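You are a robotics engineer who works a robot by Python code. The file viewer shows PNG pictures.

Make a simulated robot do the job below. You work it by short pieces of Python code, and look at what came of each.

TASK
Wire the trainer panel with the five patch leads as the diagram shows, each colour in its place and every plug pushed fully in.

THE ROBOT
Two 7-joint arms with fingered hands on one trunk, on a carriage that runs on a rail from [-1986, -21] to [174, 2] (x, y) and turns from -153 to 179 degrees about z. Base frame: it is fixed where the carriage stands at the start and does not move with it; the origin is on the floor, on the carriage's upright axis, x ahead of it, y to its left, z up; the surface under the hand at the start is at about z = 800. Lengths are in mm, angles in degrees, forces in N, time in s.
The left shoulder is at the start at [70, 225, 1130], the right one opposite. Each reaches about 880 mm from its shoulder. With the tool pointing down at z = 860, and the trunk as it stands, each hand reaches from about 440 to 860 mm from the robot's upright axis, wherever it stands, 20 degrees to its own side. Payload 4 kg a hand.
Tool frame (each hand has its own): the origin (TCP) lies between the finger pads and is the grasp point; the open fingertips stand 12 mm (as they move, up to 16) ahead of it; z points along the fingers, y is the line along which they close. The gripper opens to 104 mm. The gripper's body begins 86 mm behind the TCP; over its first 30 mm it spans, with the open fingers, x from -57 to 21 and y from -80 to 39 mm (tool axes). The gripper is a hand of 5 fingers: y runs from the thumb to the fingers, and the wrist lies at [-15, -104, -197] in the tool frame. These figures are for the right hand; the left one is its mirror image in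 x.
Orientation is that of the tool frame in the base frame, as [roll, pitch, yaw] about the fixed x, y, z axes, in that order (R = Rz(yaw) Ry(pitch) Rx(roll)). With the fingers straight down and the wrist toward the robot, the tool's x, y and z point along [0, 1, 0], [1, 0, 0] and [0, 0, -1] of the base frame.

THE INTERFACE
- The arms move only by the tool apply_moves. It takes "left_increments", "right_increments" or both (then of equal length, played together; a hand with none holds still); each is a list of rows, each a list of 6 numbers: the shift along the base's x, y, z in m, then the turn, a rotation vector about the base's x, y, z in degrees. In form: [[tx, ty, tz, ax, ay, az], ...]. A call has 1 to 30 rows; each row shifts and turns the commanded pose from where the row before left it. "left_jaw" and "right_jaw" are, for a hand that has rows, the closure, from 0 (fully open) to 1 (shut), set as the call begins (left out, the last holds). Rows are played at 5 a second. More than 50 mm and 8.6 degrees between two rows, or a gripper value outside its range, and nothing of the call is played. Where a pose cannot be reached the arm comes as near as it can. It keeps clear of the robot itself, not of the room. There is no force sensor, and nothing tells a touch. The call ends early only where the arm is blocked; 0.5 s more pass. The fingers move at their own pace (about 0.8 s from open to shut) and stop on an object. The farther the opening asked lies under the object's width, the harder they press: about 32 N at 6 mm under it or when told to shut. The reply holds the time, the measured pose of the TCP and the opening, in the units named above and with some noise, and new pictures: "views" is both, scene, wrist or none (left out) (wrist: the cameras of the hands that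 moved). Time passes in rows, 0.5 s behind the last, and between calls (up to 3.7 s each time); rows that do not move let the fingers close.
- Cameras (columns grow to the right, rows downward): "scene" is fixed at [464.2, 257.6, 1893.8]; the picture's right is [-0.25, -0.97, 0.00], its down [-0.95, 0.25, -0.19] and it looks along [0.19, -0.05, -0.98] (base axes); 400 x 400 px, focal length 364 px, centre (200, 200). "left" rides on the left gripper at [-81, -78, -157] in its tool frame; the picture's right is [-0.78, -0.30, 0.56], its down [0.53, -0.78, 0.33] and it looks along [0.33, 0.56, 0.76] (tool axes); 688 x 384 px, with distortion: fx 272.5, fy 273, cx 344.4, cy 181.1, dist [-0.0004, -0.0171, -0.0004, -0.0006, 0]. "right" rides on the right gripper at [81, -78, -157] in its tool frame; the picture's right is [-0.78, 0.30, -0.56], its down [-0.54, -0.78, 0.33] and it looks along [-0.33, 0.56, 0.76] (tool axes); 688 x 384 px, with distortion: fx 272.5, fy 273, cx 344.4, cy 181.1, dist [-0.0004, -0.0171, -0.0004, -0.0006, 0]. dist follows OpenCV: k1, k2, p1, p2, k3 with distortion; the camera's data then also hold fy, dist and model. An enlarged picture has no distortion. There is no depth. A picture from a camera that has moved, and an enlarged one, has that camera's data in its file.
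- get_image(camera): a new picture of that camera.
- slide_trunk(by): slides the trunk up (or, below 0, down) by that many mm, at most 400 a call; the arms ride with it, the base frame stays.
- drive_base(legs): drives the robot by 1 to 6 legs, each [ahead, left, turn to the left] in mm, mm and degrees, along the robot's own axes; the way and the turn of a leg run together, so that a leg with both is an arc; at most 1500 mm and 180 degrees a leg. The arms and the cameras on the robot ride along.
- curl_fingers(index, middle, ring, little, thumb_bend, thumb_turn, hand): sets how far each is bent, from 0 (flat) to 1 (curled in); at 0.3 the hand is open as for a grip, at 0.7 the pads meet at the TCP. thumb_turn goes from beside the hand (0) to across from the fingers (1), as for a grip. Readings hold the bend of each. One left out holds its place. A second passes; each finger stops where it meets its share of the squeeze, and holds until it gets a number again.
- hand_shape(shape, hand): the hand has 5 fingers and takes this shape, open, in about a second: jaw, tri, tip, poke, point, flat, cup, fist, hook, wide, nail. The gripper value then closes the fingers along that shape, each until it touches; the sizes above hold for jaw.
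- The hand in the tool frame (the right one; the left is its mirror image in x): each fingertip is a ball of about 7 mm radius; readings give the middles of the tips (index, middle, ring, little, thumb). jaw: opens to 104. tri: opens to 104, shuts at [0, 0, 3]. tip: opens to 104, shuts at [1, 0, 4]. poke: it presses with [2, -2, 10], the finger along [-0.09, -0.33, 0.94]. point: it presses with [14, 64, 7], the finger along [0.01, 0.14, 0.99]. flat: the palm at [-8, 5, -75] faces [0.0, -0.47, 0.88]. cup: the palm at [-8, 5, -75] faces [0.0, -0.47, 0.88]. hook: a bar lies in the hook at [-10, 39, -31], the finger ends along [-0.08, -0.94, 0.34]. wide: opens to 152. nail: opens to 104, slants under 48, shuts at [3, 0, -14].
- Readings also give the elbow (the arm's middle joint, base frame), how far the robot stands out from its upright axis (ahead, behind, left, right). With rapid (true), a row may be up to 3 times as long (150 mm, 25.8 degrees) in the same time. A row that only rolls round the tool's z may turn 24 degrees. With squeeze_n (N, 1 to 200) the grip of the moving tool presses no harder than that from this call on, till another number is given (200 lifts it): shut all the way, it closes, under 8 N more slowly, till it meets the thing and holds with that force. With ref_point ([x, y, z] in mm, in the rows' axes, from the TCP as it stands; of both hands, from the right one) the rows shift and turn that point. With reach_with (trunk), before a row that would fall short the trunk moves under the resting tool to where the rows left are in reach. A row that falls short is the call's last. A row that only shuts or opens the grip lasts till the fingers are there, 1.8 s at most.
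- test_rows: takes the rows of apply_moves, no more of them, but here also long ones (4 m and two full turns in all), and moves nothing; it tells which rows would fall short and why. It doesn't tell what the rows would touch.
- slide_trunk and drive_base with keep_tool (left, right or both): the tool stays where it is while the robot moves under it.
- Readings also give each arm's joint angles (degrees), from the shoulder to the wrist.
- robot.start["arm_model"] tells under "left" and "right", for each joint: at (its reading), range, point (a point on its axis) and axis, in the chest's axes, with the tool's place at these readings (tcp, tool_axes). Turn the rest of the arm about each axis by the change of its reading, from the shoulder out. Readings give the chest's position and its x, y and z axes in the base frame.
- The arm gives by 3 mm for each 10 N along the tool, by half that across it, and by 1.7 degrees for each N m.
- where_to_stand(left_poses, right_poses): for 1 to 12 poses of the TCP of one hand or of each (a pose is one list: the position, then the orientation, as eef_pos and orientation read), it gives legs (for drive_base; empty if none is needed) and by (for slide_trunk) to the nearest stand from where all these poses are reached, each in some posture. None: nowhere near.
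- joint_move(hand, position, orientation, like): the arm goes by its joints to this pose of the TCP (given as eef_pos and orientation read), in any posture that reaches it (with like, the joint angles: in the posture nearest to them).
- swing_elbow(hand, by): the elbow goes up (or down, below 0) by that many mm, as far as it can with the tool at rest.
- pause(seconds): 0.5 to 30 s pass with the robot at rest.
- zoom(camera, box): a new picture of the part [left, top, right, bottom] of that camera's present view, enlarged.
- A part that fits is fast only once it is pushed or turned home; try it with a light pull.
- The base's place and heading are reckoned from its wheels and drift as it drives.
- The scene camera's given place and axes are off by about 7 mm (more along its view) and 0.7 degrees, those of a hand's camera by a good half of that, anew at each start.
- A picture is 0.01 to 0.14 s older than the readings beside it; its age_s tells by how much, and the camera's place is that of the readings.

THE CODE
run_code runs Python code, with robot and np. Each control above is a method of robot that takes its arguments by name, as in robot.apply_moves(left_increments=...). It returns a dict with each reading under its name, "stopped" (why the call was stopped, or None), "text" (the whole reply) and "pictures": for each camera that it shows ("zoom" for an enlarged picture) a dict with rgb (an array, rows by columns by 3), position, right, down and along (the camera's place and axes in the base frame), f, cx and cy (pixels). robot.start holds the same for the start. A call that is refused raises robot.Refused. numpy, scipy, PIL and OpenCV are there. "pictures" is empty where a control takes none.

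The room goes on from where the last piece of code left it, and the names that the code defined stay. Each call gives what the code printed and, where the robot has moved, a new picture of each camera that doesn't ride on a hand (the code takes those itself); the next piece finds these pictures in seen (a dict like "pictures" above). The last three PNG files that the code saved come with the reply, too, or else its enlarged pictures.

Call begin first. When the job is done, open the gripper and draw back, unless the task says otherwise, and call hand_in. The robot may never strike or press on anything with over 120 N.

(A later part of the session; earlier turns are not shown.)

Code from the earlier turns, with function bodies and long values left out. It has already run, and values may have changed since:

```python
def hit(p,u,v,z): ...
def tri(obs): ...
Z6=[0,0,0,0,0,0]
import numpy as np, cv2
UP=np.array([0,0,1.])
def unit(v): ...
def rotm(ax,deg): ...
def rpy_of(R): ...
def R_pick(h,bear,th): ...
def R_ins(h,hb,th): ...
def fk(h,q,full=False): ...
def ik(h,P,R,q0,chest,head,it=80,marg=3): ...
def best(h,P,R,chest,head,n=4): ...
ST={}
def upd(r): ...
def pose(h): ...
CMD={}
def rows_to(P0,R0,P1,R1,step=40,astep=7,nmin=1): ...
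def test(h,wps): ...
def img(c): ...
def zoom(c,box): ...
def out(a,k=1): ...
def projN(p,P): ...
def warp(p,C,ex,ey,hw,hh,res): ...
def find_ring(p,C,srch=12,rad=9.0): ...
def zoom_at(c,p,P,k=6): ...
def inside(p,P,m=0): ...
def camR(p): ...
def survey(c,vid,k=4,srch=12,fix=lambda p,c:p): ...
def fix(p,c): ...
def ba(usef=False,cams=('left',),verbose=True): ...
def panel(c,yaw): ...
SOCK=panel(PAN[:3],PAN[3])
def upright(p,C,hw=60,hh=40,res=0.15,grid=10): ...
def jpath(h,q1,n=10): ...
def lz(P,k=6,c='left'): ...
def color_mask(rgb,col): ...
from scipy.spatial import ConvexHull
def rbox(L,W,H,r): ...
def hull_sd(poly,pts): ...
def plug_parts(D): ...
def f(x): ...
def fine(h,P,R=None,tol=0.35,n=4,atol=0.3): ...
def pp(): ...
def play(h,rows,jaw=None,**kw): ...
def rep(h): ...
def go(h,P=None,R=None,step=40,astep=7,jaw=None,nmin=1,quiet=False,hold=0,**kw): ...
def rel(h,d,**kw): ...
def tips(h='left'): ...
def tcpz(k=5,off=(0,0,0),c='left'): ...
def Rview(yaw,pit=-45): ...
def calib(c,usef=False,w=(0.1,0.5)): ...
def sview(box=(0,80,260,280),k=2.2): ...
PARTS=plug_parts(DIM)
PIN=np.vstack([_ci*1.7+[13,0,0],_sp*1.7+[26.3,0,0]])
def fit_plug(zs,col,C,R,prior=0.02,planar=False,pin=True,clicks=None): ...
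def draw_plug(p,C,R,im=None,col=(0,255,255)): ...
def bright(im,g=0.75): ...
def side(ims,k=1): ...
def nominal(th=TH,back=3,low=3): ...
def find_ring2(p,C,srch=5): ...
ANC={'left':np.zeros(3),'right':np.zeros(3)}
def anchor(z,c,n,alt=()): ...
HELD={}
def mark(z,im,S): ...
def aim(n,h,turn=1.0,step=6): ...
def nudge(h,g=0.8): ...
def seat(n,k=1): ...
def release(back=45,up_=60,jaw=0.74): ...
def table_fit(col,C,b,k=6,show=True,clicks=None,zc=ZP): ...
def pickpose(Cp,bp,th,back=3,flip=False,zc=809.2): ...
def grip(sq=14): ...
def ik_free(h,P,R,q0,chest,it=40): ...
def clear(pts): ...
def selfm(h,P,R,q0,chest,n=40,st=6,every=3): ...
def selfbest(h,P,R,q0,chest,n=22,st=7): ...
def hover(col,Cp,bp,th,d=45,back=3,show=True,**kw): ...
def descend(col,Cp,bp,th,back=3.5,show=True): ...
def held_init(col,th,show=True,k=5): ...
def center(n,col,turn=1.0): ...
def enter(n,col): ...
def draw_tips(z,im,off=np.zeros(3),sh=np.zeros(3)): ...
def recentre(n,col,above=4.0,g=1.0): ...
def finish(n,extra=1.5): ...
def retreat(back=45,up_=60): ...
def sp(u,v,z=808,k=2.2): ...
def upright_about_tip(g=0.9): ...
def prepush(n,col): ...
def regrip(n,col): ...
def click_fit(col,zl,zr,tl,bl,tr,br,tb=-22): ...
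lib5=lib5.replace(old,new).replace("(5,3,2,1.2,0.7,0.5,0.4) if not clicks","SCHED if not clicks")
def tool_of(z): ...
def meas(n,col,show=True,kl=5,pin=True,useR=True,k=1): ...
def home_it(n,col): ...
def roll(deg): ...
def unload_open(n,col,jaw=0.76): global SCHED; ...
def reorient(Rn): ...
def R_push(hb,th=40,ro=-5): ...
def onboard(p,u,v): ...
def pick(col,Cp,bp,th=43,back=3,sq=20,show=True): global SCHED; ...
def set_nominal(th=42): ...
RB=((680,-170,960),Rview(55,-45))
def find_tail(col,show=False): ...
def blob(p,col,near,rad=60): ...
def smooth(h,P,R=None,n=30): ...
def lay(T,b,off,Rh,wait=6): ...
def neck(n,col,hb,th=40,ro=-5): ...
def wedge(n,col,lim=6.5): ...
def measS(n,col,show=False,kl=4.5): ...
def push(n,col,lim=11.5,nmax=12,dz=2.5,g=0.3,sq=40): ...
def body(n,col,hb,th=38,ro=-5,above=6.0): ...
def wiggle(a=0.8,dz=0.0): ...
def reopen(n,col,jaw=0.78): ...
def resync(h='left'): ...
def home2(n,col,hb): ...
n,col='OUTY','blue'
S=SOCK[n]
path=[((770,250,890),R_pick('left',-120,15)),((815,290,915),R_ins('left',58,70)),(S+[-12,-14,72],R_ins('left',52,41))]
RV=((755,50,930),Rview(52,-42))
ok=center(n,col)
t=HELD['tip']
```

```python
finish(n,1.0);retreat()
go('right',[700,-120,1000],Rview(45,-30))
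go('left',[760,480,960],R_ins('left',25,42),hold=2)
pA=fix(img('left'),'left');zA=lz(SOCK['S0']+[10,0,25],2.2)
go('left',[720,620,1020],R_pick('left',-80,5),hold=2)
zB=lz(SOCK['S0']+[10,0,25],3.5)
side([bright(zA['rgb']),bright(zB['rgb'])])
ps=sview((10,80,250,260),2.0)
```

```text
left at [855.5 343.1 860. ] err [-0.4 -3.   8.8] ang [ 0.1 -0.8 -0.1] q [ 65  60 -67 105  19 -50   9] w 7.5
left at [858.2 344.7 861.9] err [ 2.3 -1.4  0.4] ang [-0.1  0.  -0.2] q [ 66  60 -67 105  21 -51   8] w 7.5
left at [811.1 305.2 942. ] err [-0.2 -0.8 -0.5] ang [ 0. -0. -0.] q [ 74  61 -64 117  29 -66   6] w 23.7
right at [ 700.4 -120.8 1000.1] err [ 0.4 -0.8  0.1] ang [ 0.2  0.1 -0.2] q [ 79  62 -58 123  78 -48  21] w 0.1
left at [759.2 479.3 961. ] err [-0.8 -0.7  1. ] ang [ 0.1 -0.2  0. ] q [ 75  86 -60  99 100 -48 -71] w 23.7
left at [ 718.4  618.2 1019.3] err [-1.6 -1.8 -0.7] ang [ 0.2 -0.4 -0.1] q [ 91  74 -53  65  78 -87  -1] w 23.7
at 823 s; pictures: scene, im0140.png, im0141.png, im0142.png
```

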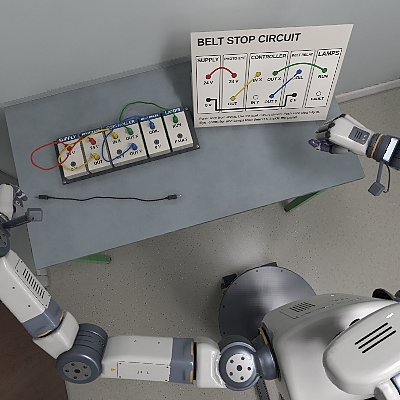

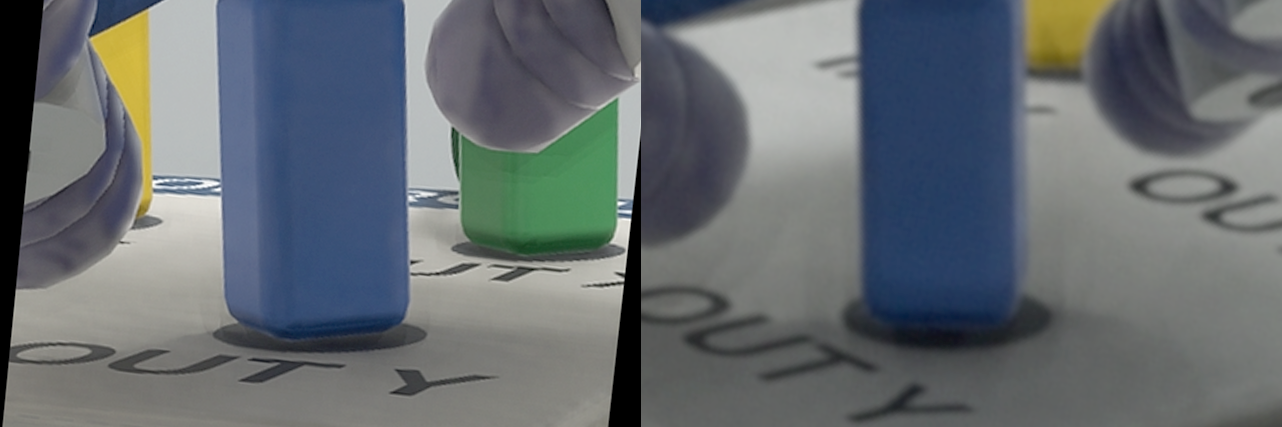

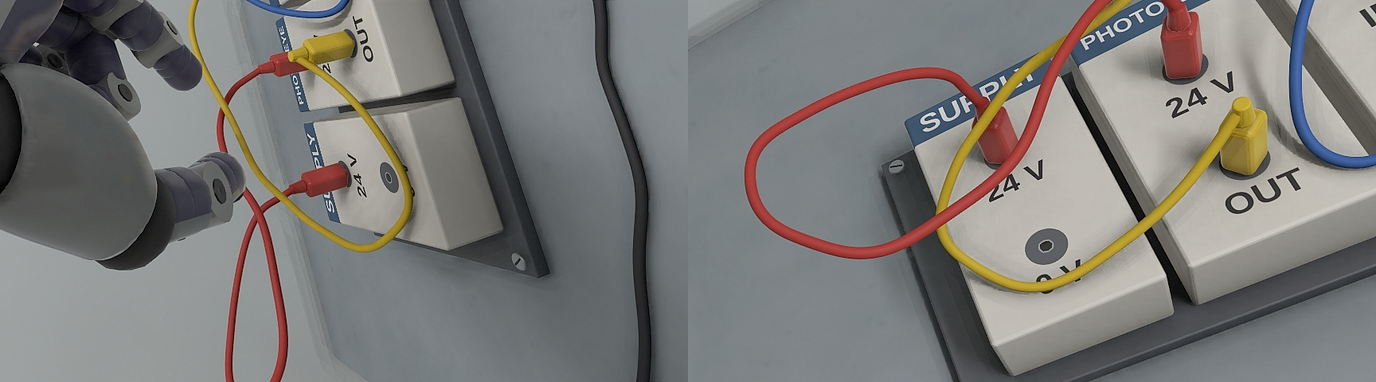

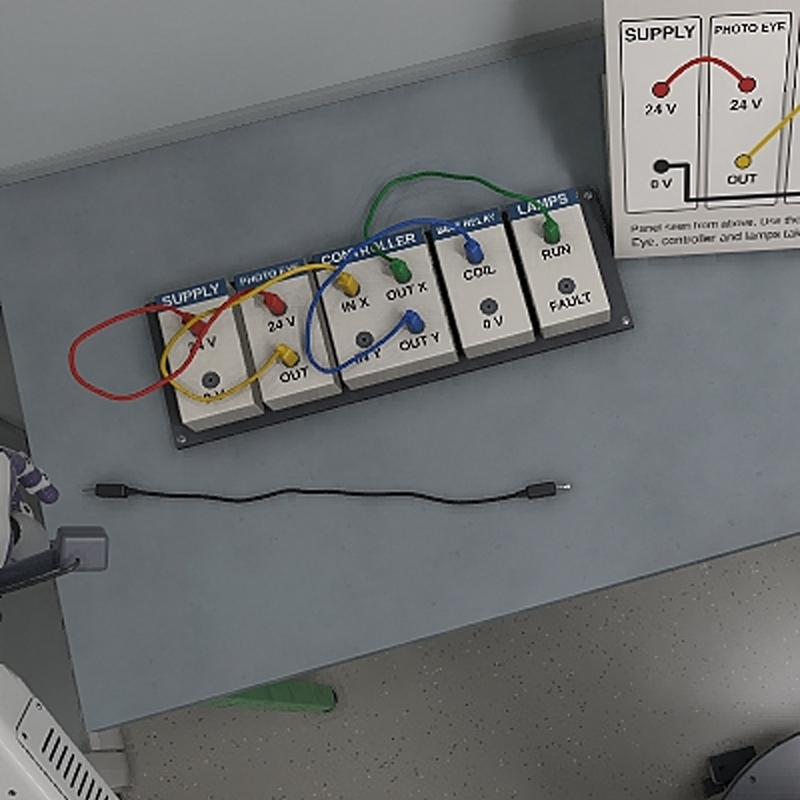

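```python
c=hit(ps,541/2,489/2,808);t=hit(ps,571/2,486/2,806);b=np.degrees(np.arctan2(*(t-c)[[1,0]]));print(c,b)
go('left',[680,450,990],R_pick('left',-90,30))
SCHED=(4,2.5,1.5,1.0,0.6,0.5,0.4)
Cp,bp=hover('black',c,b,43,60,jaw=0.76,show=False)
z=lz(Cp,5);m=color_mask(z['rgb'],'black')
side([bright(draw_plug(z,Cp,rotm(UP,bp))),np.dstack([m*255]*3)])
```

```text
[694.39 274.07 808.  ] -98.44471633535429
left at [678.6 450.  988.4] err [-1.4 -0.  -1.6] ang [ 0.2 -0.1  0. ] q [ 73  87 -49  92 111 -73  17] w 23.7
left at [674.1 297.4 862.3] err [ 1.4 -0.2 -2.2] ang [ 0.2 -0.1 -0.2] q [ 58  85 -59 109 120 -44  15] w 23.7
black [692.02 274.43 806.3 ] -95.0 (0.18, [99], [19])
at 827 s; pictures: scene, im0143.png
```

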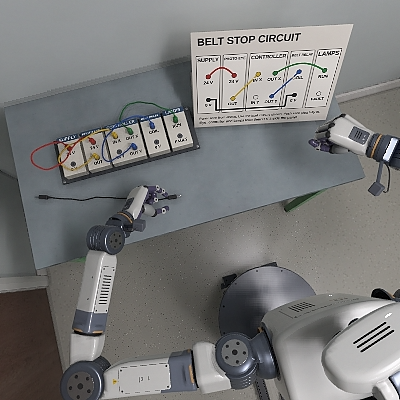

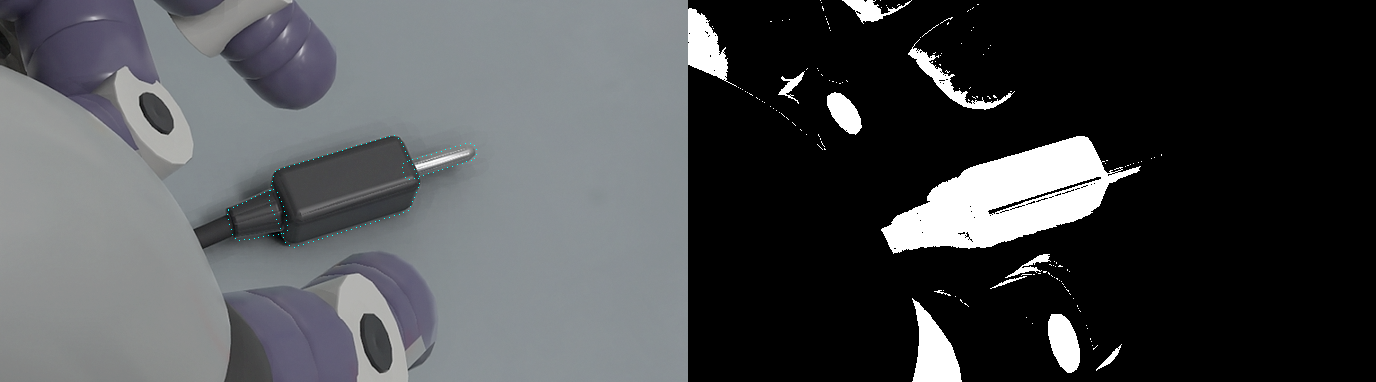

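```python
SCHED=(3,2,1.2,0.8,0.6,0.5,0.4)
Cp,bp=descend('black',Cp,bp,43,back=3.5,show=False)
z0=lz(Cp,4.5);im0=bright(draw_plug(z0,Cp,rotm(UP,bp)))
rel('left',[0,0,-0.7],step=2,hold=1,quiet=True)
grip(20);rel('left',[0,0,30],step=8,hold=1);print(ST['left_fingertips'][0],ST['left_fingertips'][4])
z1=tcpz(4.5);side([im0,bright(z1['rgb'])]);set_nominal(39)
```

```text
black [692.06 274.06 806.3 ] -99.3 (0.18, [103], [14])
left at [693.1 279.3 811.3] err [ 1.  -0.3 -0.3] ang [ 0.1 -0.3  0. ] q [ 53  79 -61 105 117 -38  12] w 23.7
(array([711.82, 272.89, 808.45]), array([673.7 , 280.19, 809.35])) [36.3, -7.6, -62.6]
closed 14.9 (array([702.64, 274.76, 808.61]), array([679.59, 278.91, 810.98]))
left at [692.8 278.5 849.1] err [ 0.7 -1.1 -0.8] ang [ 0.1 -0.3  0.1] q [ 56  80 -59 107 115 -42  17] w 11.9
[-0.9, 11.0, 2.5] [-0.8, -11.0, 1.6]
at 837 s; pictures: scene, im0144.png
```

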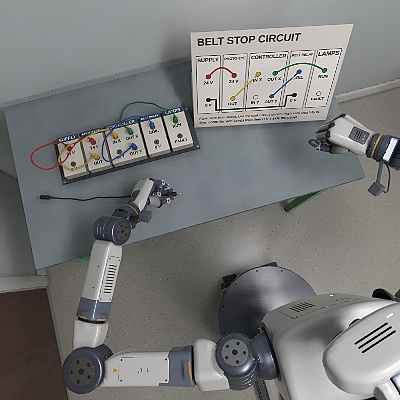

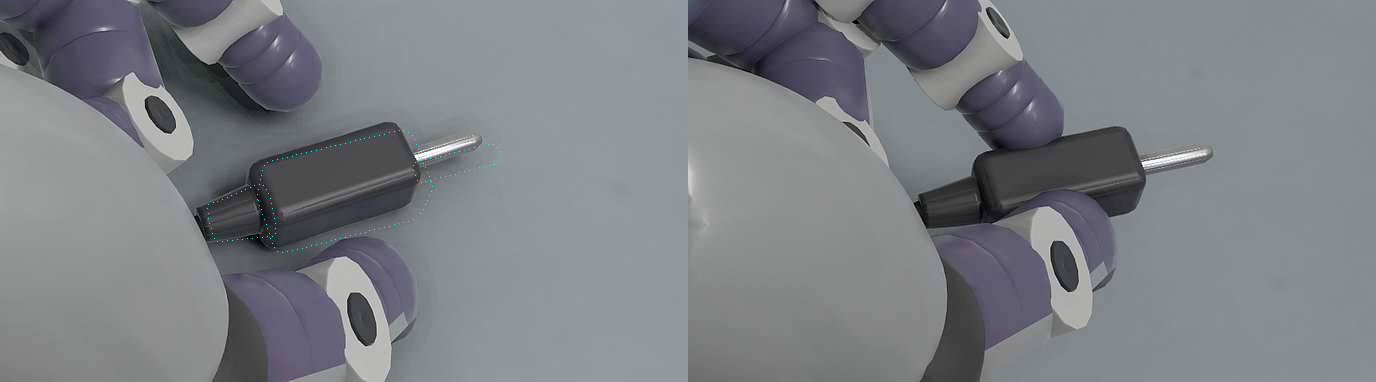

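```python
Rh=R_pick('left',-90,40)
path=[((690,320,950),Rh),((685,390,1060),Rh),((680,440,1140),Rh),((680,440,1180),Rh),((680,400,1230),Rh)]
print(test('left',path))
go('right',*RB)
for P,R in path: go('left',P,R,step=10,astep=4,quiet=True)
rep('left');p1=img('right')
lay((680,420),-105,np.array([0,66,-359.]),Rh,wait=10)
side([p1['rgb'],img('right')['rgb']])
```

```text
every row is in reach
left fingertips at the last pose, as now bent (base frame): [[691.0, 398.0, 1228.0], [678.0, 444.0, 1269.0], [675.0, 462.0, 1264.0], [675.0, 474.0, 1260.0], [669.0, 399.0, 1229.0]]
right at [ 680.6 -169.9  959.1] err [ 0.6  0.1 -0.9] ang [ 0.4  0.4 -0. ] q [ 52  78 -48 123 126 -20 -39] w 0.1
left at [ 680.8  401.2 1230. ] err [ 0.8  1.2 -0. ] ang [-0.  -0.4 -0.2] q [ 108   58  -39   66   98 -106   34] w 11.9
left at [ 672.7  327.8 1221.3] err [-0.1  0.8 -0.7] ang [-0.  -0.5 -0.2] q [ 104   58  -40   81  101 -101   46] w 9.6
left at [ 690.3  395.4 1116.8] err [-0.6  0.8 -0.2] ang [ 0.1 -0.5 -0.2] q [ 84  71 -37  84 106 -89  33] w 9.6
at 872 s; pictures: scene, im0145.png
```

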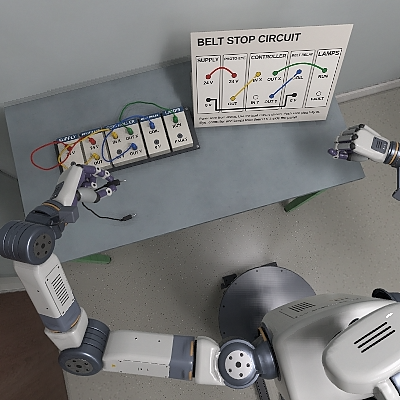

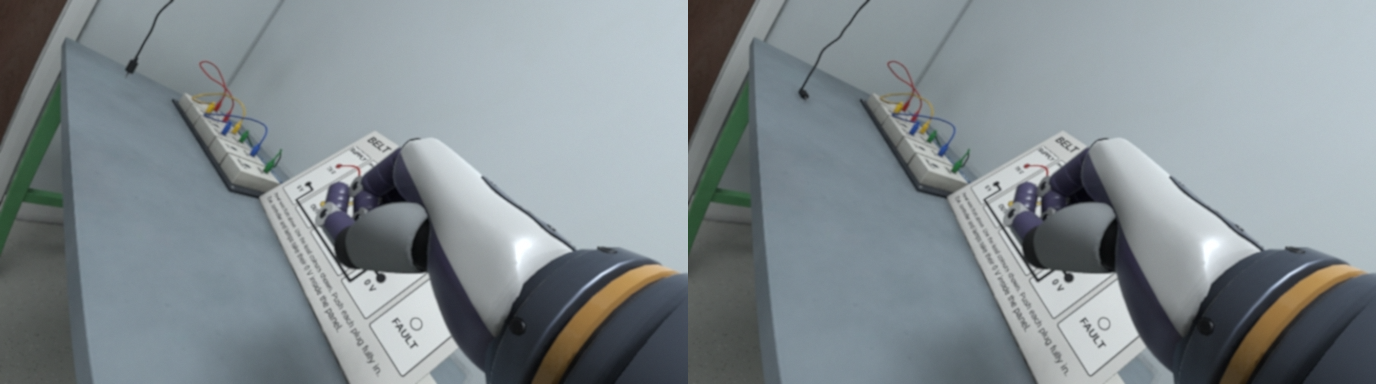

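```python
n,col='S0','black';S=SOCK[n]
path=[((735,460,1040),R_pick('left',-105,22)),((770,505,975),R_ins('left',50,70)),((800,525,925),R_ins('left',25,42)),((825,531,908),R_ins('left',18,38))]
print(test('left',path+[(S+[-5,0,15],R_ins('left',17,33))]))
for P,R in path: go('left',P,R,step=12,astep=5)
RV=((735,235,915),Rview(46,-38));print(test('right',[((720,0,960),Rview(50,-42)),RV]))
go('right',(720,0,960),Rview(50,-42));go('right',*RV,step=25,hold=2);print(ST['right_elbow'],ST['left_elbow'])
zl=lz(S+[-15,0,28],4);zr=lz(S+[-15,0,28],6,'right')
side([bright(zl['rgb']),bright(zr['rgb'])]);out(img('right'))
```

```text
every row is in reach
left fingertips at the last pose, as now bent (base frame): [[862.0, 524.0, 854.0], [812.0, 523.0, 896.0], [815.0, 526.0, 913.0], [817.0, 527.0, 926.0], [854.0, 544.0, 853.0]]
left at [ 734.6  458.8 1039.8] err [-0.4 -1.2 -0.2] ang [ 0.2 -0.1 -0.3] q [ 85  64 -41  68  97 -96  -2] w 11.7
left at [769.2 506.1 975.3] err [-0.8  1.1  0.3] ang [-0.5 -0.  -0.1] q [ 76  69 -43  80  85 -81 -40] w 11.8
left at [799.  525.9 925.1] err [-1.   0.9  0.1] ang [-0.3 -0.  -0.4] q [ 55  78 -40  84 102 -50 -85] w 11.8
left at [825.4 531.5 907.3] err [ 0.4  0.5 -0.7] ang [-0.2 -0.2 -0. ] q [  54   73  -38   76  108  -52 -101] w 11.8
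every row is in reach
right fingertips at the last pose, as now bent (base frame): [[702.0, 209.0, 958.0], [713.0, 199.0, 956.0], [720.0, 184.0, 959.0], [726.0, 174.0, 962.0], [722.0, 250.0, 942.0]]
right at [719.7   0.4 959.8] err [-0.3  0.4 -0.2] ang [ 0.4  0.2 -0. ] q [ 67  45 -59 122  47 -38  35] w 0.1
right at [733.8 235.3 915. ] err [-1.2  0.3  0. ] ang [ 0.3  0.4 -0.2] q [ 66   2 -67  97  18 -54  47] w 0.1
[561.9, -218.9, 888.1] [343.2, 550.0, 964.7]
at 885 s; pictures: scene, im0146.png, im0147.png
```

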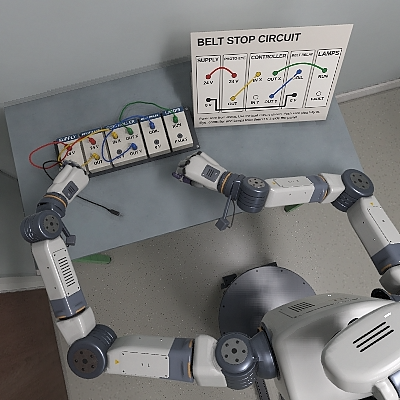

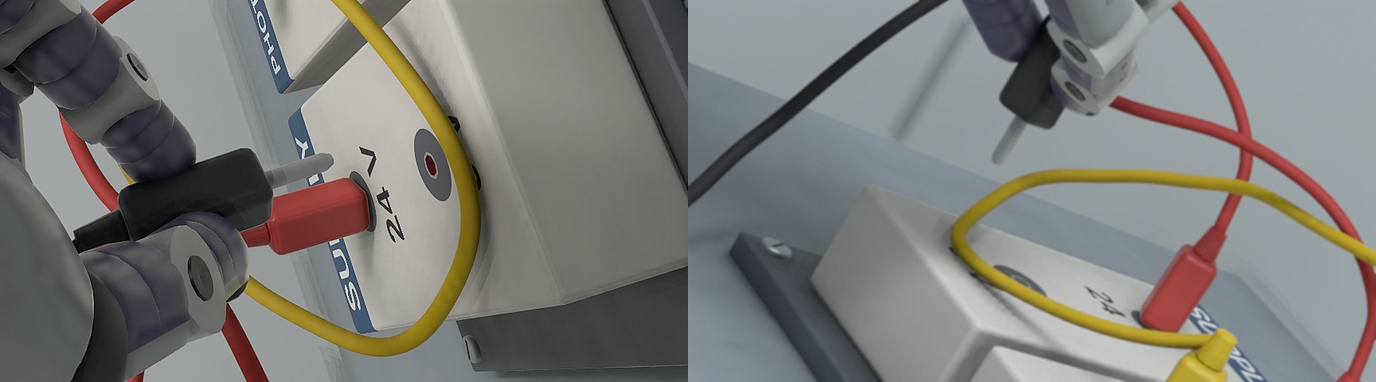

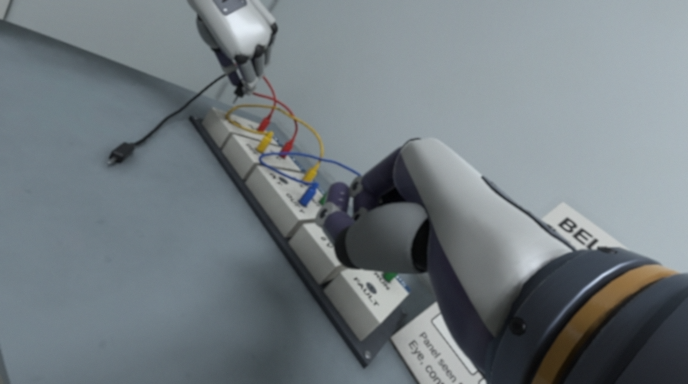

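```python
def find_ring3(p,C,occ=None,srch=(3.0,7.0),rad=7.9):
    res=0.2;hw=20;v=unit((np.array(C)-p['position'])*[1,1,0]);u=np.cross(v,UP)
    hsv=cv2.cvtColor(p['rgb'],cv2.COLOR_RGB2HSV);bad=((hsv[...,1]>75)&(hsv[...,2]>25)).astype(np.uint8)
    if occ is not None: bad|=occ
    bad=cv2.dilate(bad,np.ones((5,5),np.uint8));q=dict(p);q['rgb']=np.dstack([p['rgb'].mean(2).astype(np.uint8),bad*255,bad])
    w=warp(q,C,u,v,hw,hw,res).astype(np.float32);g=cv2.GaussianBlur(w[...,0],(0,0),1.0);bad=w[...,1]
    an=np.linspace(0,2*np.pi,120,endpoint=False);cs=np.c_[np.cos(an),np.sin(an)];th=np.c_[np.ones(120)*0.5,np.ones(120)*1.2]
    def samp(im,pt): pt=((pt+hw)/res).astype(np.float32);return cv2.remap(im,pt[None,:,0],pt[None,:,1],cv2.INTER_LINEAR)[0]
    bb=(-1,None,0)
    for dx in np.arange(-srch[0],srch[0]+.01,0.2):
        for dy in np.arange(-srch[1],srch[1]+.01,0.3):
            c=np.array([dx,dy]);pi=c+cs*(rad-th);po=c+cs*(rad+th)
            ok=(samp(bad,pi)<30)&(samp(bad,po)<30);a,b=samp(g,pi),samp(g,po)
            s=(np.clip((b-a)/(b+a+1),-0.2,0.4)*ok*(a>15)).sum()
            if s>bb[0]: bb=(s,c,ok.sum())
    if bb[0]<6: return None
    return np.array(C)+bb[1][0]*u+bb[1][1]*v
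def plug_occ(z):
    m=np.zeros(z['rgb'].shape[:2],np.uint8)
    if 'occ' in HELD:
        c,r=HELD['occ']
        for q in PARTS+[PIN[PIN[:,0]<=max(13.1,c[2]-841.8)] if c[2]-841.8<24 else PIN]:
            uv=projN(z,q@r.T+c)
            if len(uv)>3: cv2.fillConvexPoly(m,np.round(uv[ConvexHull(uv).vertices]).astype(np.int32),1)
    return m
anchor_old=anchor
def anchor(z,c,n,alt=()):
    z2=dict(z);z2['position']=z['position']+ANC[c];S=SOCK[n]
    X=find_ring3(z2,S,plug_occ(z2) if c=='right' or True else None) if inside(z2,S,5) else None
    if X is not None:
        d=unit(X-z2['position']);e=ANC[c]+S-X;ANC[c]=e-d*(e@d)
    z=dict(z);z['position']=z['position']+ANC[c];return z,(n if X is not None else None)
ANC['left']=np.zeros(3);ANC['right']=np.zeros(3)
zla,a1=anchor(zl,'left',n);zra,a2=anchor(zr,'right',n);print(a1,a2,ANC)
P,R=tool_of(zl);ST['left_eef_pos']=list(P);ST['left_orientation']=list(rpy_of(R))
t,e=tri([(zla,334,159),(zra,996-688,163)]);print(t-S,e,R.T@(t-ANC['left']-P))
c0=P+ANC['left']+R@HELD['c'];r0=R@nominal(36)[1]
c,r,q=fit_plug([zla,zra],'black',c0,r0,clicks=[(zla,28,334,159),(zra,28,996-688,163)]);print(q,np.degrees(r[:2,0]),R.T@(c-ANC['left']-P))
side([mark(z,bright(draw_plug(z,c,r)),S) for z in (zla,zra)])
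side([np.dstack([color_mask(z['rgb'],'black')*255]*3) for z in (zla,zra)],0.6)
```

```text
S0 S0 {'left': array([-0.63,  1.03, -1.61]), 'right': array([ 1.55, -1.85, -1.32])}
[-29.    -4.04  30.93] [0.25, 0.25] [-24.33   3.68  25.49]
(0.21, [88, 41], [29, 29]) [-2.42 -2.49] [-1.75  2.94  9.73]
at 885 s; pictures: im0148.png, im0149.png
```

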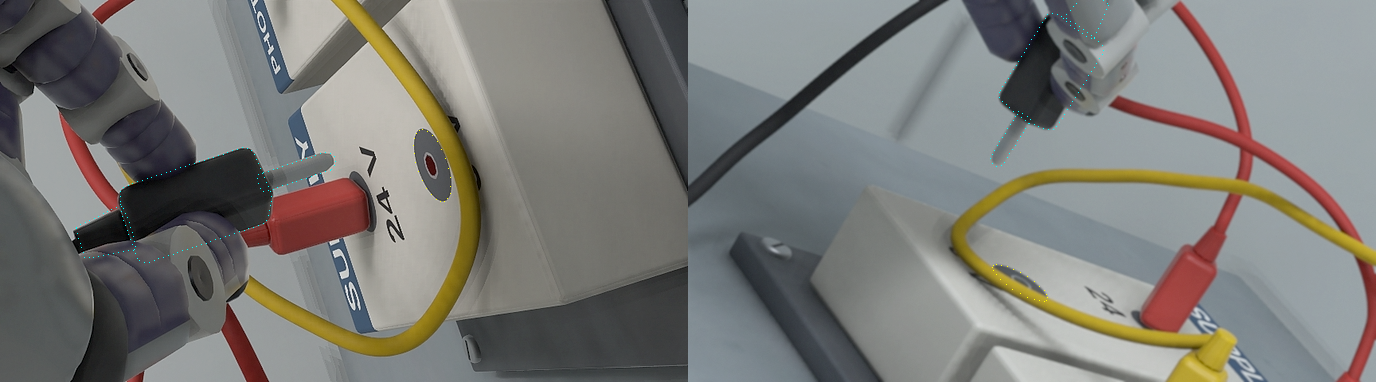

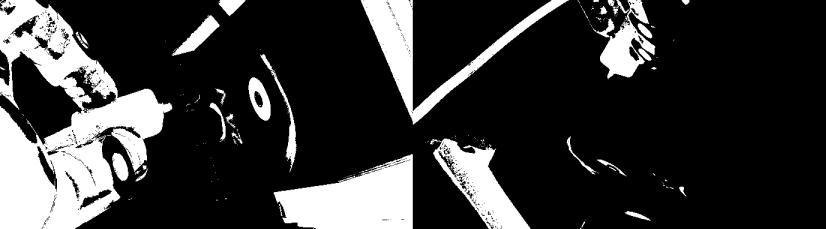

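```python
def mask_for(z,col,C,R):
    if col!='black': return color_mask(z['rgb'],col)
    g=cv2.GaussianBlur(z['rgb'].astype(np.float32),(0,0),0.8);V=g.max(2)
    uv=projN(z,[C+R[:,0]*t+R[:,1]*s for t in (5,7,9) for s in(-1,0,1)]).astype(int);uv=np.clip(uv,0,[V.shape[1]-1,V.shape[0]-1])
    v0=np.median(V[uv[:,1],uv[:,0]]);v0=min(v0,70)
    return ((V<1.4*v0+6)&((g[...,2]-g[...,1])<0.10*V+2)).astype(np.uint8)
lib5=lib5.replace("color_mask(z['rgb'],col)","mask_for(z,col,C,R)");exec(lib5)
HELD['c']=R.T@(c-ANC['left']-P);HELD['r']=R.T@r
_meas=meas
def meas(n,col,*a,**k):
    P,R=pose('left');HELD['occ']=(P+ANC['left']+R@HELD['c'],R@HELD['r']);_meas(n,col,*a,**k)
SCHED=(1.8,1.2,0.9,0.7,0.6,0.5,0.4)
meas(n,col,False,kl=4)
aim(n,28,step=6);meas(n,col,False,kl=4.5)
aim(n,12,step=5);meas(n,col,True,kl=5);rep('left')
```

```text
tip [-29.4  -5.2  30.3] tilt [-4.9 -4.4] ct [-1.4  3.3 10.6] (0.15, [105, 45], [29, 23])   err [ 1.1 -0.1  1.3]
 tip [ 2.2  0.8 30.2] tilt [4.2 0.9] ct [-1.6  2.4  9.2] (0.15, [131, 34], [26, 14])   err [ 0.9 -0.5  0.2]
 tip [-1.   0.2 12.4] tilt [-4.2  0.9] ct [-1.2  2.7  9.8] (0.19, [154, 36], [29, 24])   err [ 0.2 -0.6  0.2]
left at [854.02 532.07 889.29] err [ 0.2 -0.6  0.2] ang [ 0.2  0.1 -0.3] q [  57   67  -39   71  103  -52 -105] w 12.7
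at 888 s; pictures: scene, im0150.png
```

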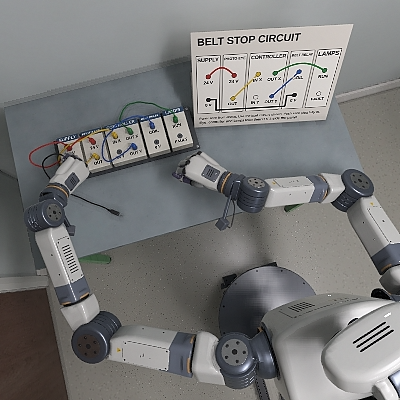

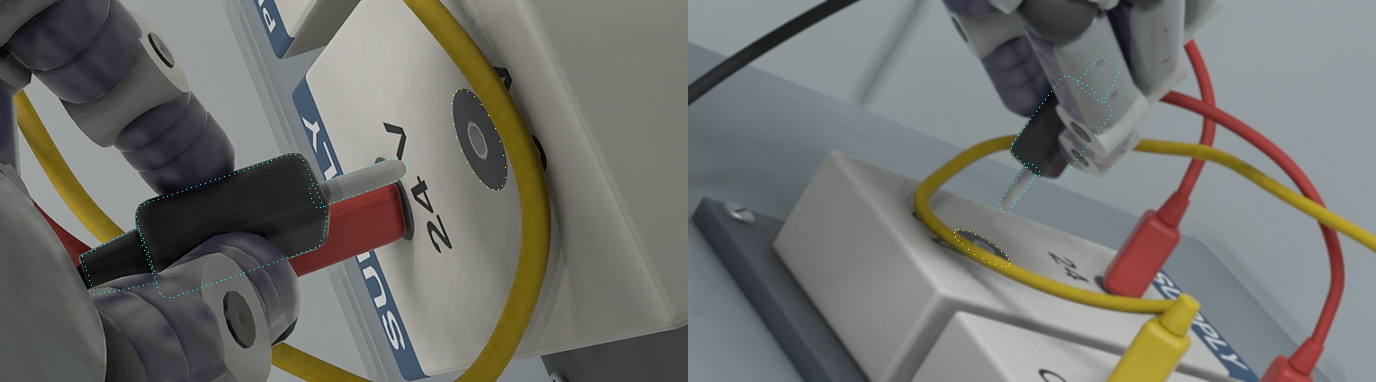

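```python
aim(n,7,turn=0.5,step=4);meas(n,col,False,kl=5.5)
nudge(3.0,0.8);meas(n,col,False,kl=6)
if np.linalg.norm(HELD['tip'][:2])>0.8: nudge(3.0,0.7)
meas(n,col,True,kl=6);rep('left')
```

```text
tip [ 3.3 -1.1  7.9] tilt [ 4.3 -0.4] ct [-1.2  2.8 10.3] (0.17, [164, 33], [29, 10])   err [-0.1  0.8  1.2]
 tip [-0.1 -0.2  3. ] tilt [ 1.8 -0.1] ct [-1.4  2.5  9.5] (0.18, [179, 31], [28, 8])   err [ 0.6  0.  -0.7]
 tip [ 0.5 -0.2  3. ] tilt [ 3.5 -0.2] ct [-1.5  2.4  9.4] (0.18, [177, 31], [28, 13])   err [ 0.6  0.  -0.7]
left at [851.77 533.04 878.09] err [ 0.6  0.  -0.7] ang [ 0.   0.2 -0.3] q [  53   68  -38   72  106  -49 -107] w 12.7
at 890 s; pictures: scene, im0151.png
```

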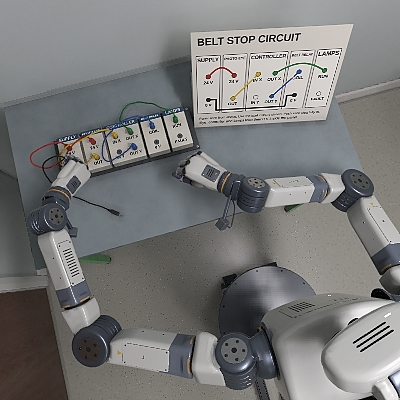

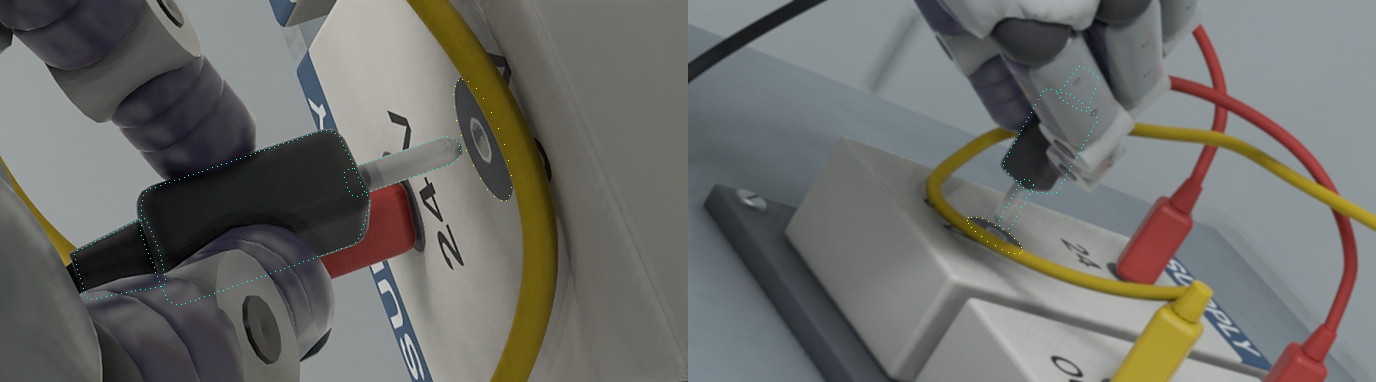

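```python
rel('left',[0,0.1,-7.3],step=2,hold=2,quiet=True);meas(n,col,False,kl=6,pin=False);seat(n)
```

```text
tip [ 1.9 -0.4 -3.1] tilt [ 5.7 -0. ] ct [-0.6  3.1 10.4] (0.18, [176, 32], [0, 0])   err [0.1 0.8 2. ]
at 891 s; pictures: scene, im0152.png
```

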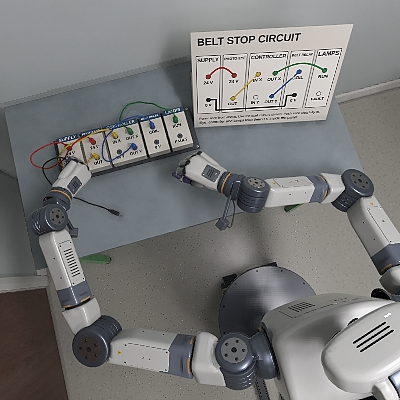

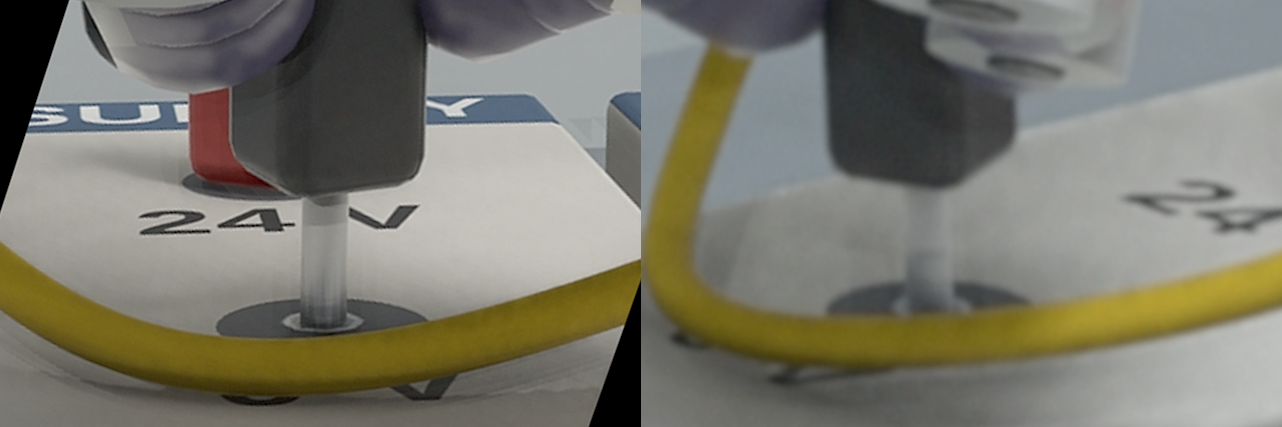

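```python
SOCKC=None
old="    def ck(x):\n"
new="""    def ck(x):
        if SOCKC is not None:
            c,r=ap(x);a=r[:,0];return (c+a*(SOCKC[2]-c[2])/a[2]-SOCKC)[:2]*12
"""
assert old in lib5;lib5=lib5.replace(old,new);exec(lib5)
def measIn(n,col,show=False,kl=5):
    global SOCKC
    SOCKC=SOCK[n]-[0,0,2]
    try: meas(n,col,show,kl=kl,pin=False)
    finally: SOCKC=None
measIn(n,col)
upright_about_tip(0.7);measIn(n,col)
play('left',[Z6]*2,jaw=1.0,squeeze_n=28)
for i in range(5):
    ez=(pose('left')[0]-CMD['left'][0])[2]
    if HELD['tip'][2]<-9 or ez>5.2: break
    a=HELD['ax'];d=np.clip(a[:2]*8,-0.4,0.4)
    rel('left',[d[0],d[1],-2.7],step=1.5,hold=2,quiet=True);measIn(n,col)
seat(n)
```

```text
tip [ 0.   0.  -3.3] tilt [1.5 0.8] ct [-0.6  3.1 10.6] (0.19, [138, 31], [0, 0])   err [0.1 0.8 2. ]
 tip [ 0.1  0.  -3.3] tilt [2.5 1.1] ct [-1.   2.5  9.3] (0.18, [140, 34], [0, 0])   err [ 0.3 -0.8  1.2]
 tip [-0.   0.1 -4.7] tilt [-0.4  2.2] ct [-0.3  3.8  9.7] (0.17, [109, 29], [0, 0])   err [ 0.3 -0.4  2.8]
 tip [ 0.   0.2 -5.7] tilt [0.1 2.8] ct [-0.2  3.9  9.3] (0.17, [113, 25], [0, 0])   err [ 0.3 -2.6  4.6]
 tip [ 0.1  0.3 -7.9] tilt [0.6 2.6] ct [0.2 4.  9.7] (0.16, [113, 30], [0, 0])   err [-0.5 -1.2  4.2]
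 tip [ 0.1  0.2 -8.3] tilt [0.8 1.9] ct [ 0.6  3.9 10. ] (0.18, [100, 25], [0, 0])   err [-0.9 -1.5  7.4]
at 896 s; pictures: scene, im0153.png
```

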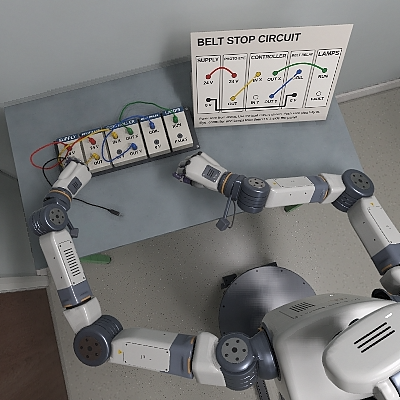

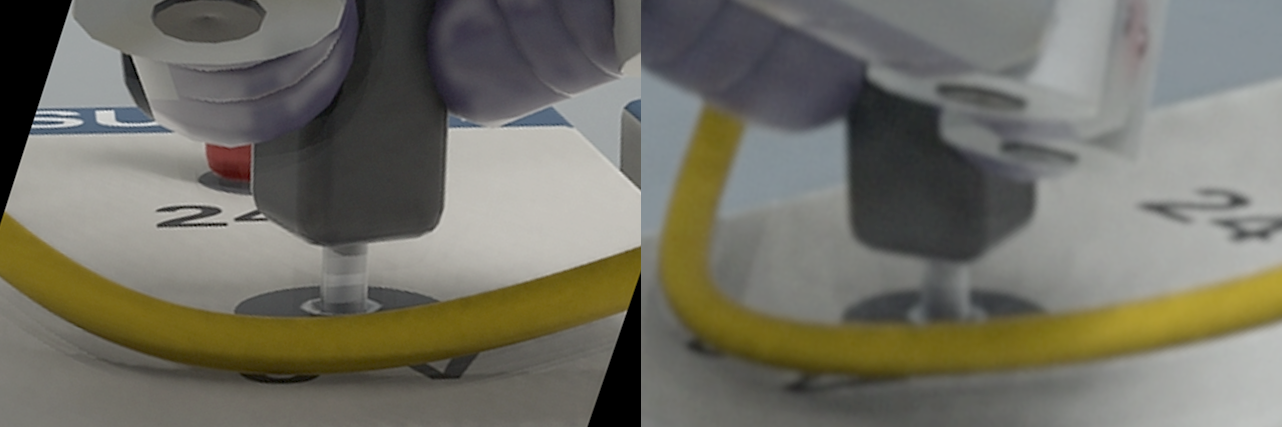

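```python
_measS=measS
def measS(n,col,show=False,kl=4.5):
    global SOCKC
    SOCKC=SOCK[n]-[0,0,3];HELD['occ']=(HELD['cw'],HELD['rw'])
    try: _measS(n,col,show,kl)
    finally: SOCKC=None
SCHED=(2.2,1.4,1.0,0.8,0.6,0.5,0.4)
wiggle(0.7,0.0);measS(n,col)
reopen(n,col,0.79);body(n,col,17);measS(n,col,True)
```

```text
tipS [ 0.   0.1 -9.2] tilt [0.3 1. ] ct [ 0.5  4.  10.3] (0.19, [77, 26])   err [-0.8 -1.6  6.9] w 9.2
 tipS [-0.2 -0.2 -8.8] tilt [-2. -2.] ct [-1.6  3.3 11.8] (0.15, [213, 34])   err [ 0.5 -0.3  1. ] w 22.2
 tipS [-0.2 -0.2 -8.6] tilt [-1.6 -1.8] ct [-0.6  3.  12.2] (0.16, [227, 38])   err [-0.5  0.2  0.2] w 22.2
 recentre by [ 5.83 -0.86  1.05]
 tipS [ 0.1 -0.2 -8.5] tilt [ 1.1 -1.8] ct [-5.2 -0.5  8.3] (0.14, [237, 36])   err [-0.8 -0.6  0.7] w 22.2
 recentre by [ 0.22  0.62 -0.51]
(array([862.35, 522.96, 868.  ]), array([855.65, 544.37, 867.43]))
 tipS [-0.2  0.2 -8.4] tilt [-2.2  1.7] ct [-4.8  0.9  9.3] (0.16, [177, 35])   err [-1.  -1.   0.8] w 12.5
at 908 s; pictures: scene, im0154.png
```

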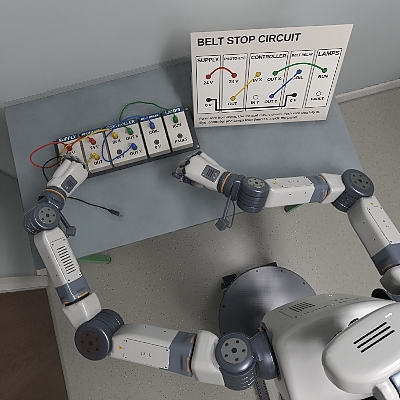

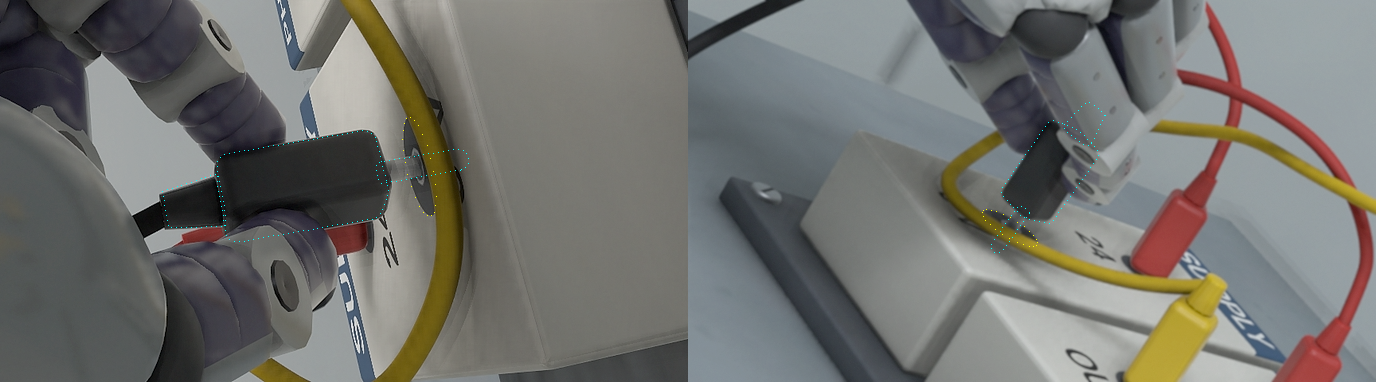

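```python
h=push(n,col,lim=11.5)
if not h and HELD['tip'][2]<-10.2: wiggle(0.8,1.5);measS(n,col)
seat(n)
```

```text
tipS [-0.3  0.2 -8.6] tilt [-3.6  1.9] ct [-4.6  1.6  9.8] (0.19, [169, 36])   err [-1.2 -0.5  0.7] w 8.2
 tipS [-0.3 -0.  -8.6] tilt [-2.7  0.1] ct [-4.9  1.   8. ] (0.19, [168, 39])   err [ 0.6 -0.   2.3] w 8.2
 tipS [ 0.   0.2 -8.7] tilt [-0.   2.3] ct [-4.1  1.3  8. ] (0.17, [158, 41])   err [-0.6 -1.4  4.8] w 8.2
 tipS [-0.2  0.1 -9.7] tilt [-1.4  1.1] ct [-3.8  1.4  9. ] (0.19, [163, 37])   err [-1.  -1.7  6.7] w 8.1
 tipS [ -0.1   0.1 -10.2] tilt [-1.1  0.6] ct [-3.4  1.9  9.6] (0.19, [157, 31])   err [-1.9  0.1  7.9] w 8.1
 tipS [  0.5   0.3 -10.6] tilt [4.1 2.2] ct [-4.   0.9  7. ] (0.16, [140, 30]) None None err [-0.9 -0.9  9. ] w 8.1
 tipS [ -1.3   0.7 -16. ] tilt [-5.9  0.7] ct [-3.   2.1  9.1] (0.17, [170, 16])   err [-0.8 -1.1  7.5] w 8.1
home
left at [855.84 533.52 862.18] err [-0.8 -1.1  7.5] ang [ 0.1 -0.7 -0.1] q [  49   65  -32   65  116  -50 -114] w 8.1
(array([860.86, 524.34, 861.06]), array([854.23, 543.05, 860.01]))
at 914 s; pictures: scene, im0155.png
```

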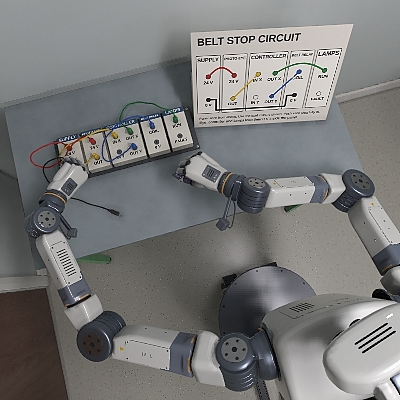

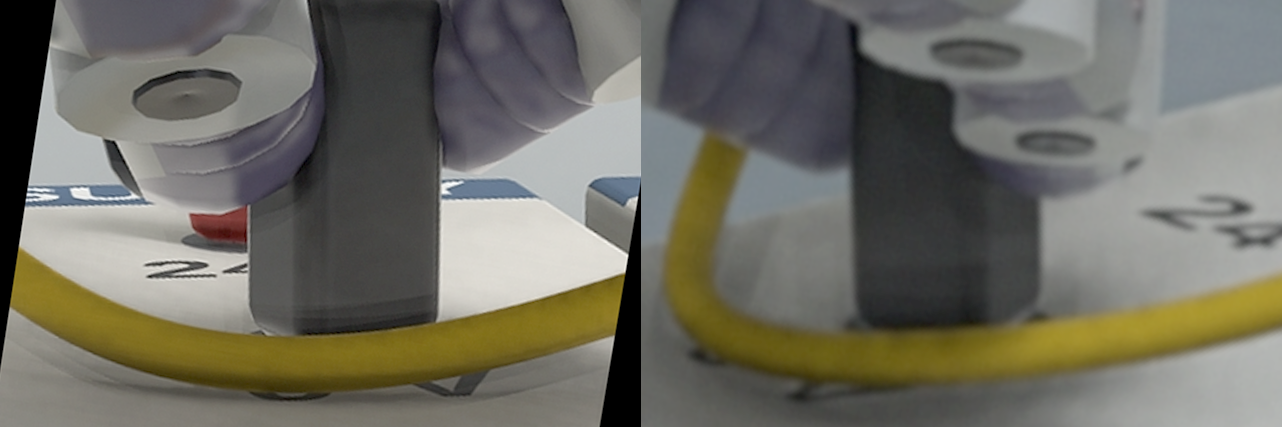

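```python
finish(n,1.5)
R=CMD['left'][1];hh=unit(R[:,2]*[1,1,0]);rel('left',-hh*25+[0,0,10],step=5,quiet=True);rel('left',-hh*30+[0,0,25],step=8)
side([bright(lz(S+[-60,0,40],2.5,'right')['rgb']),bright(lz(S+[0,0,20],2.5)['rgb'])])
```

```text
left at [854.4 533.6 864.1] err [-2.3 -1.  10.9] ang [ 0.1 -0.9  0. ] q [  49   65  -32   65  116  -50 -114] w 8.1
left at [856.5 534.5 864.1] err [-0.2 -0.1 -1.5] ang [ 0.   0.1 -0.1] q [  50   65  -33   65  115  -52 -113] w 8.1
left at [802.  523.1 900.7] err [-0.7 -0.7  0.1] ang [ 0.1 -0.  -0.1] q [  41   78  -30   80  122  -46 -108] w 28.3
at 922 s; pictures: scene, im0156.png, im0157.png
```

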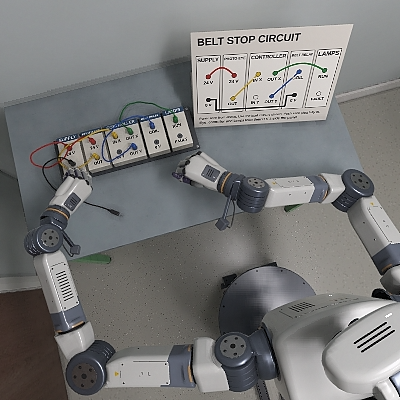

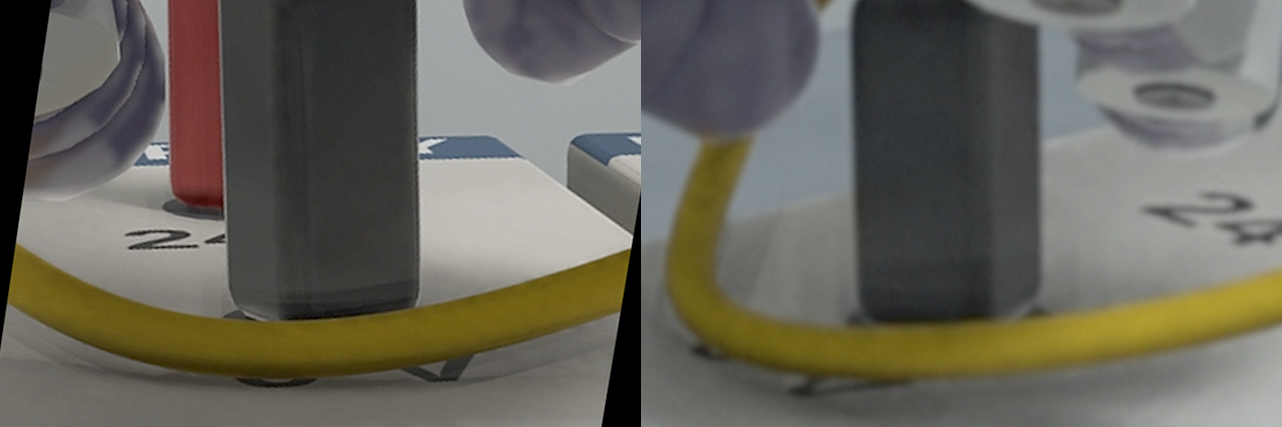

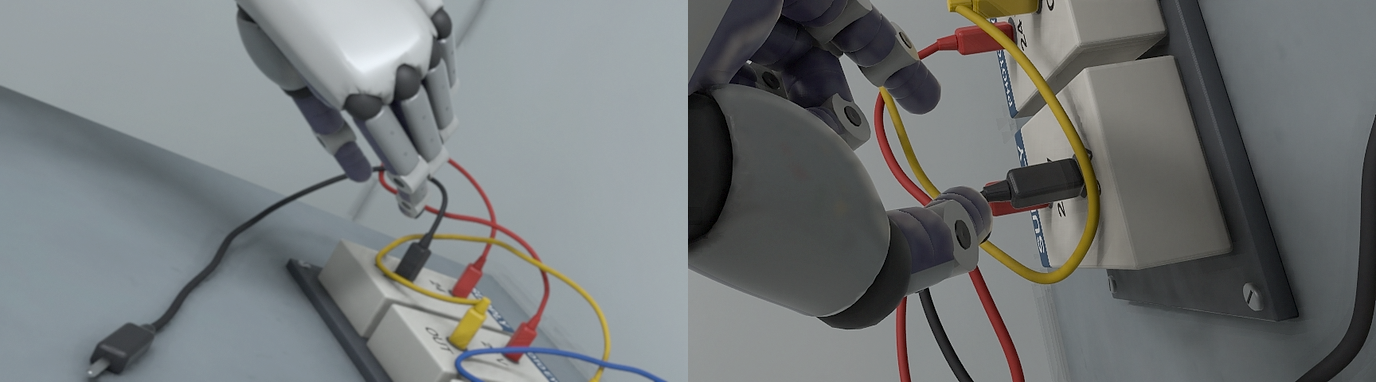

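```python
rel('left',[-20,-20,80],step=15)
go('right',(720,20,960),Rview(50,-42),step=25);go('right',[700,-120,1000],Rview(45,-30))
go('left',[720,440,1020],R_ins('left',55,85))
go('left',[650,470,990],R_pick('left',-110,22),hold=1)
p=fix(img('left'),'left');out(bright(p['rgb']),1.7)
```

```text
left at [781.5 502.7 980.8] err [-1.2 -1.1  0.2] ang [ 0.1 -0.  -0.1] q [ 49  81 -29  87 116 -51 -94] w 28.3
right at [717.7  19.9 960.5] err [-2.3 -0.1  0.5] ang [ 0.4  0.3 -0.3] q [ 67  41 -59 121  43 -40  37] w 0.1
right at [ 698.3 -118.9  999.5] err [-1.7  1.1 -0.5] ang [ 0.4  0.4 -0.2] q [ 77  62 -55 124  77 -48  22] w 0.1
left at [ 719.   439.5 1020.9] err [-1.  -0.5  0.9] ang [-0.  -0.  -0.2] q [ 79  66 -38  85  89 -95 -20] w 28.3
left at [649.2 469.  990.2] err [-0.8 -1.   0.2] ang [-0.1 -0.2 -0. ] q [ 64  82 -33  85 112 -89  -6] w 28.3
at 931 s; pictures: scene, im0158.png
```

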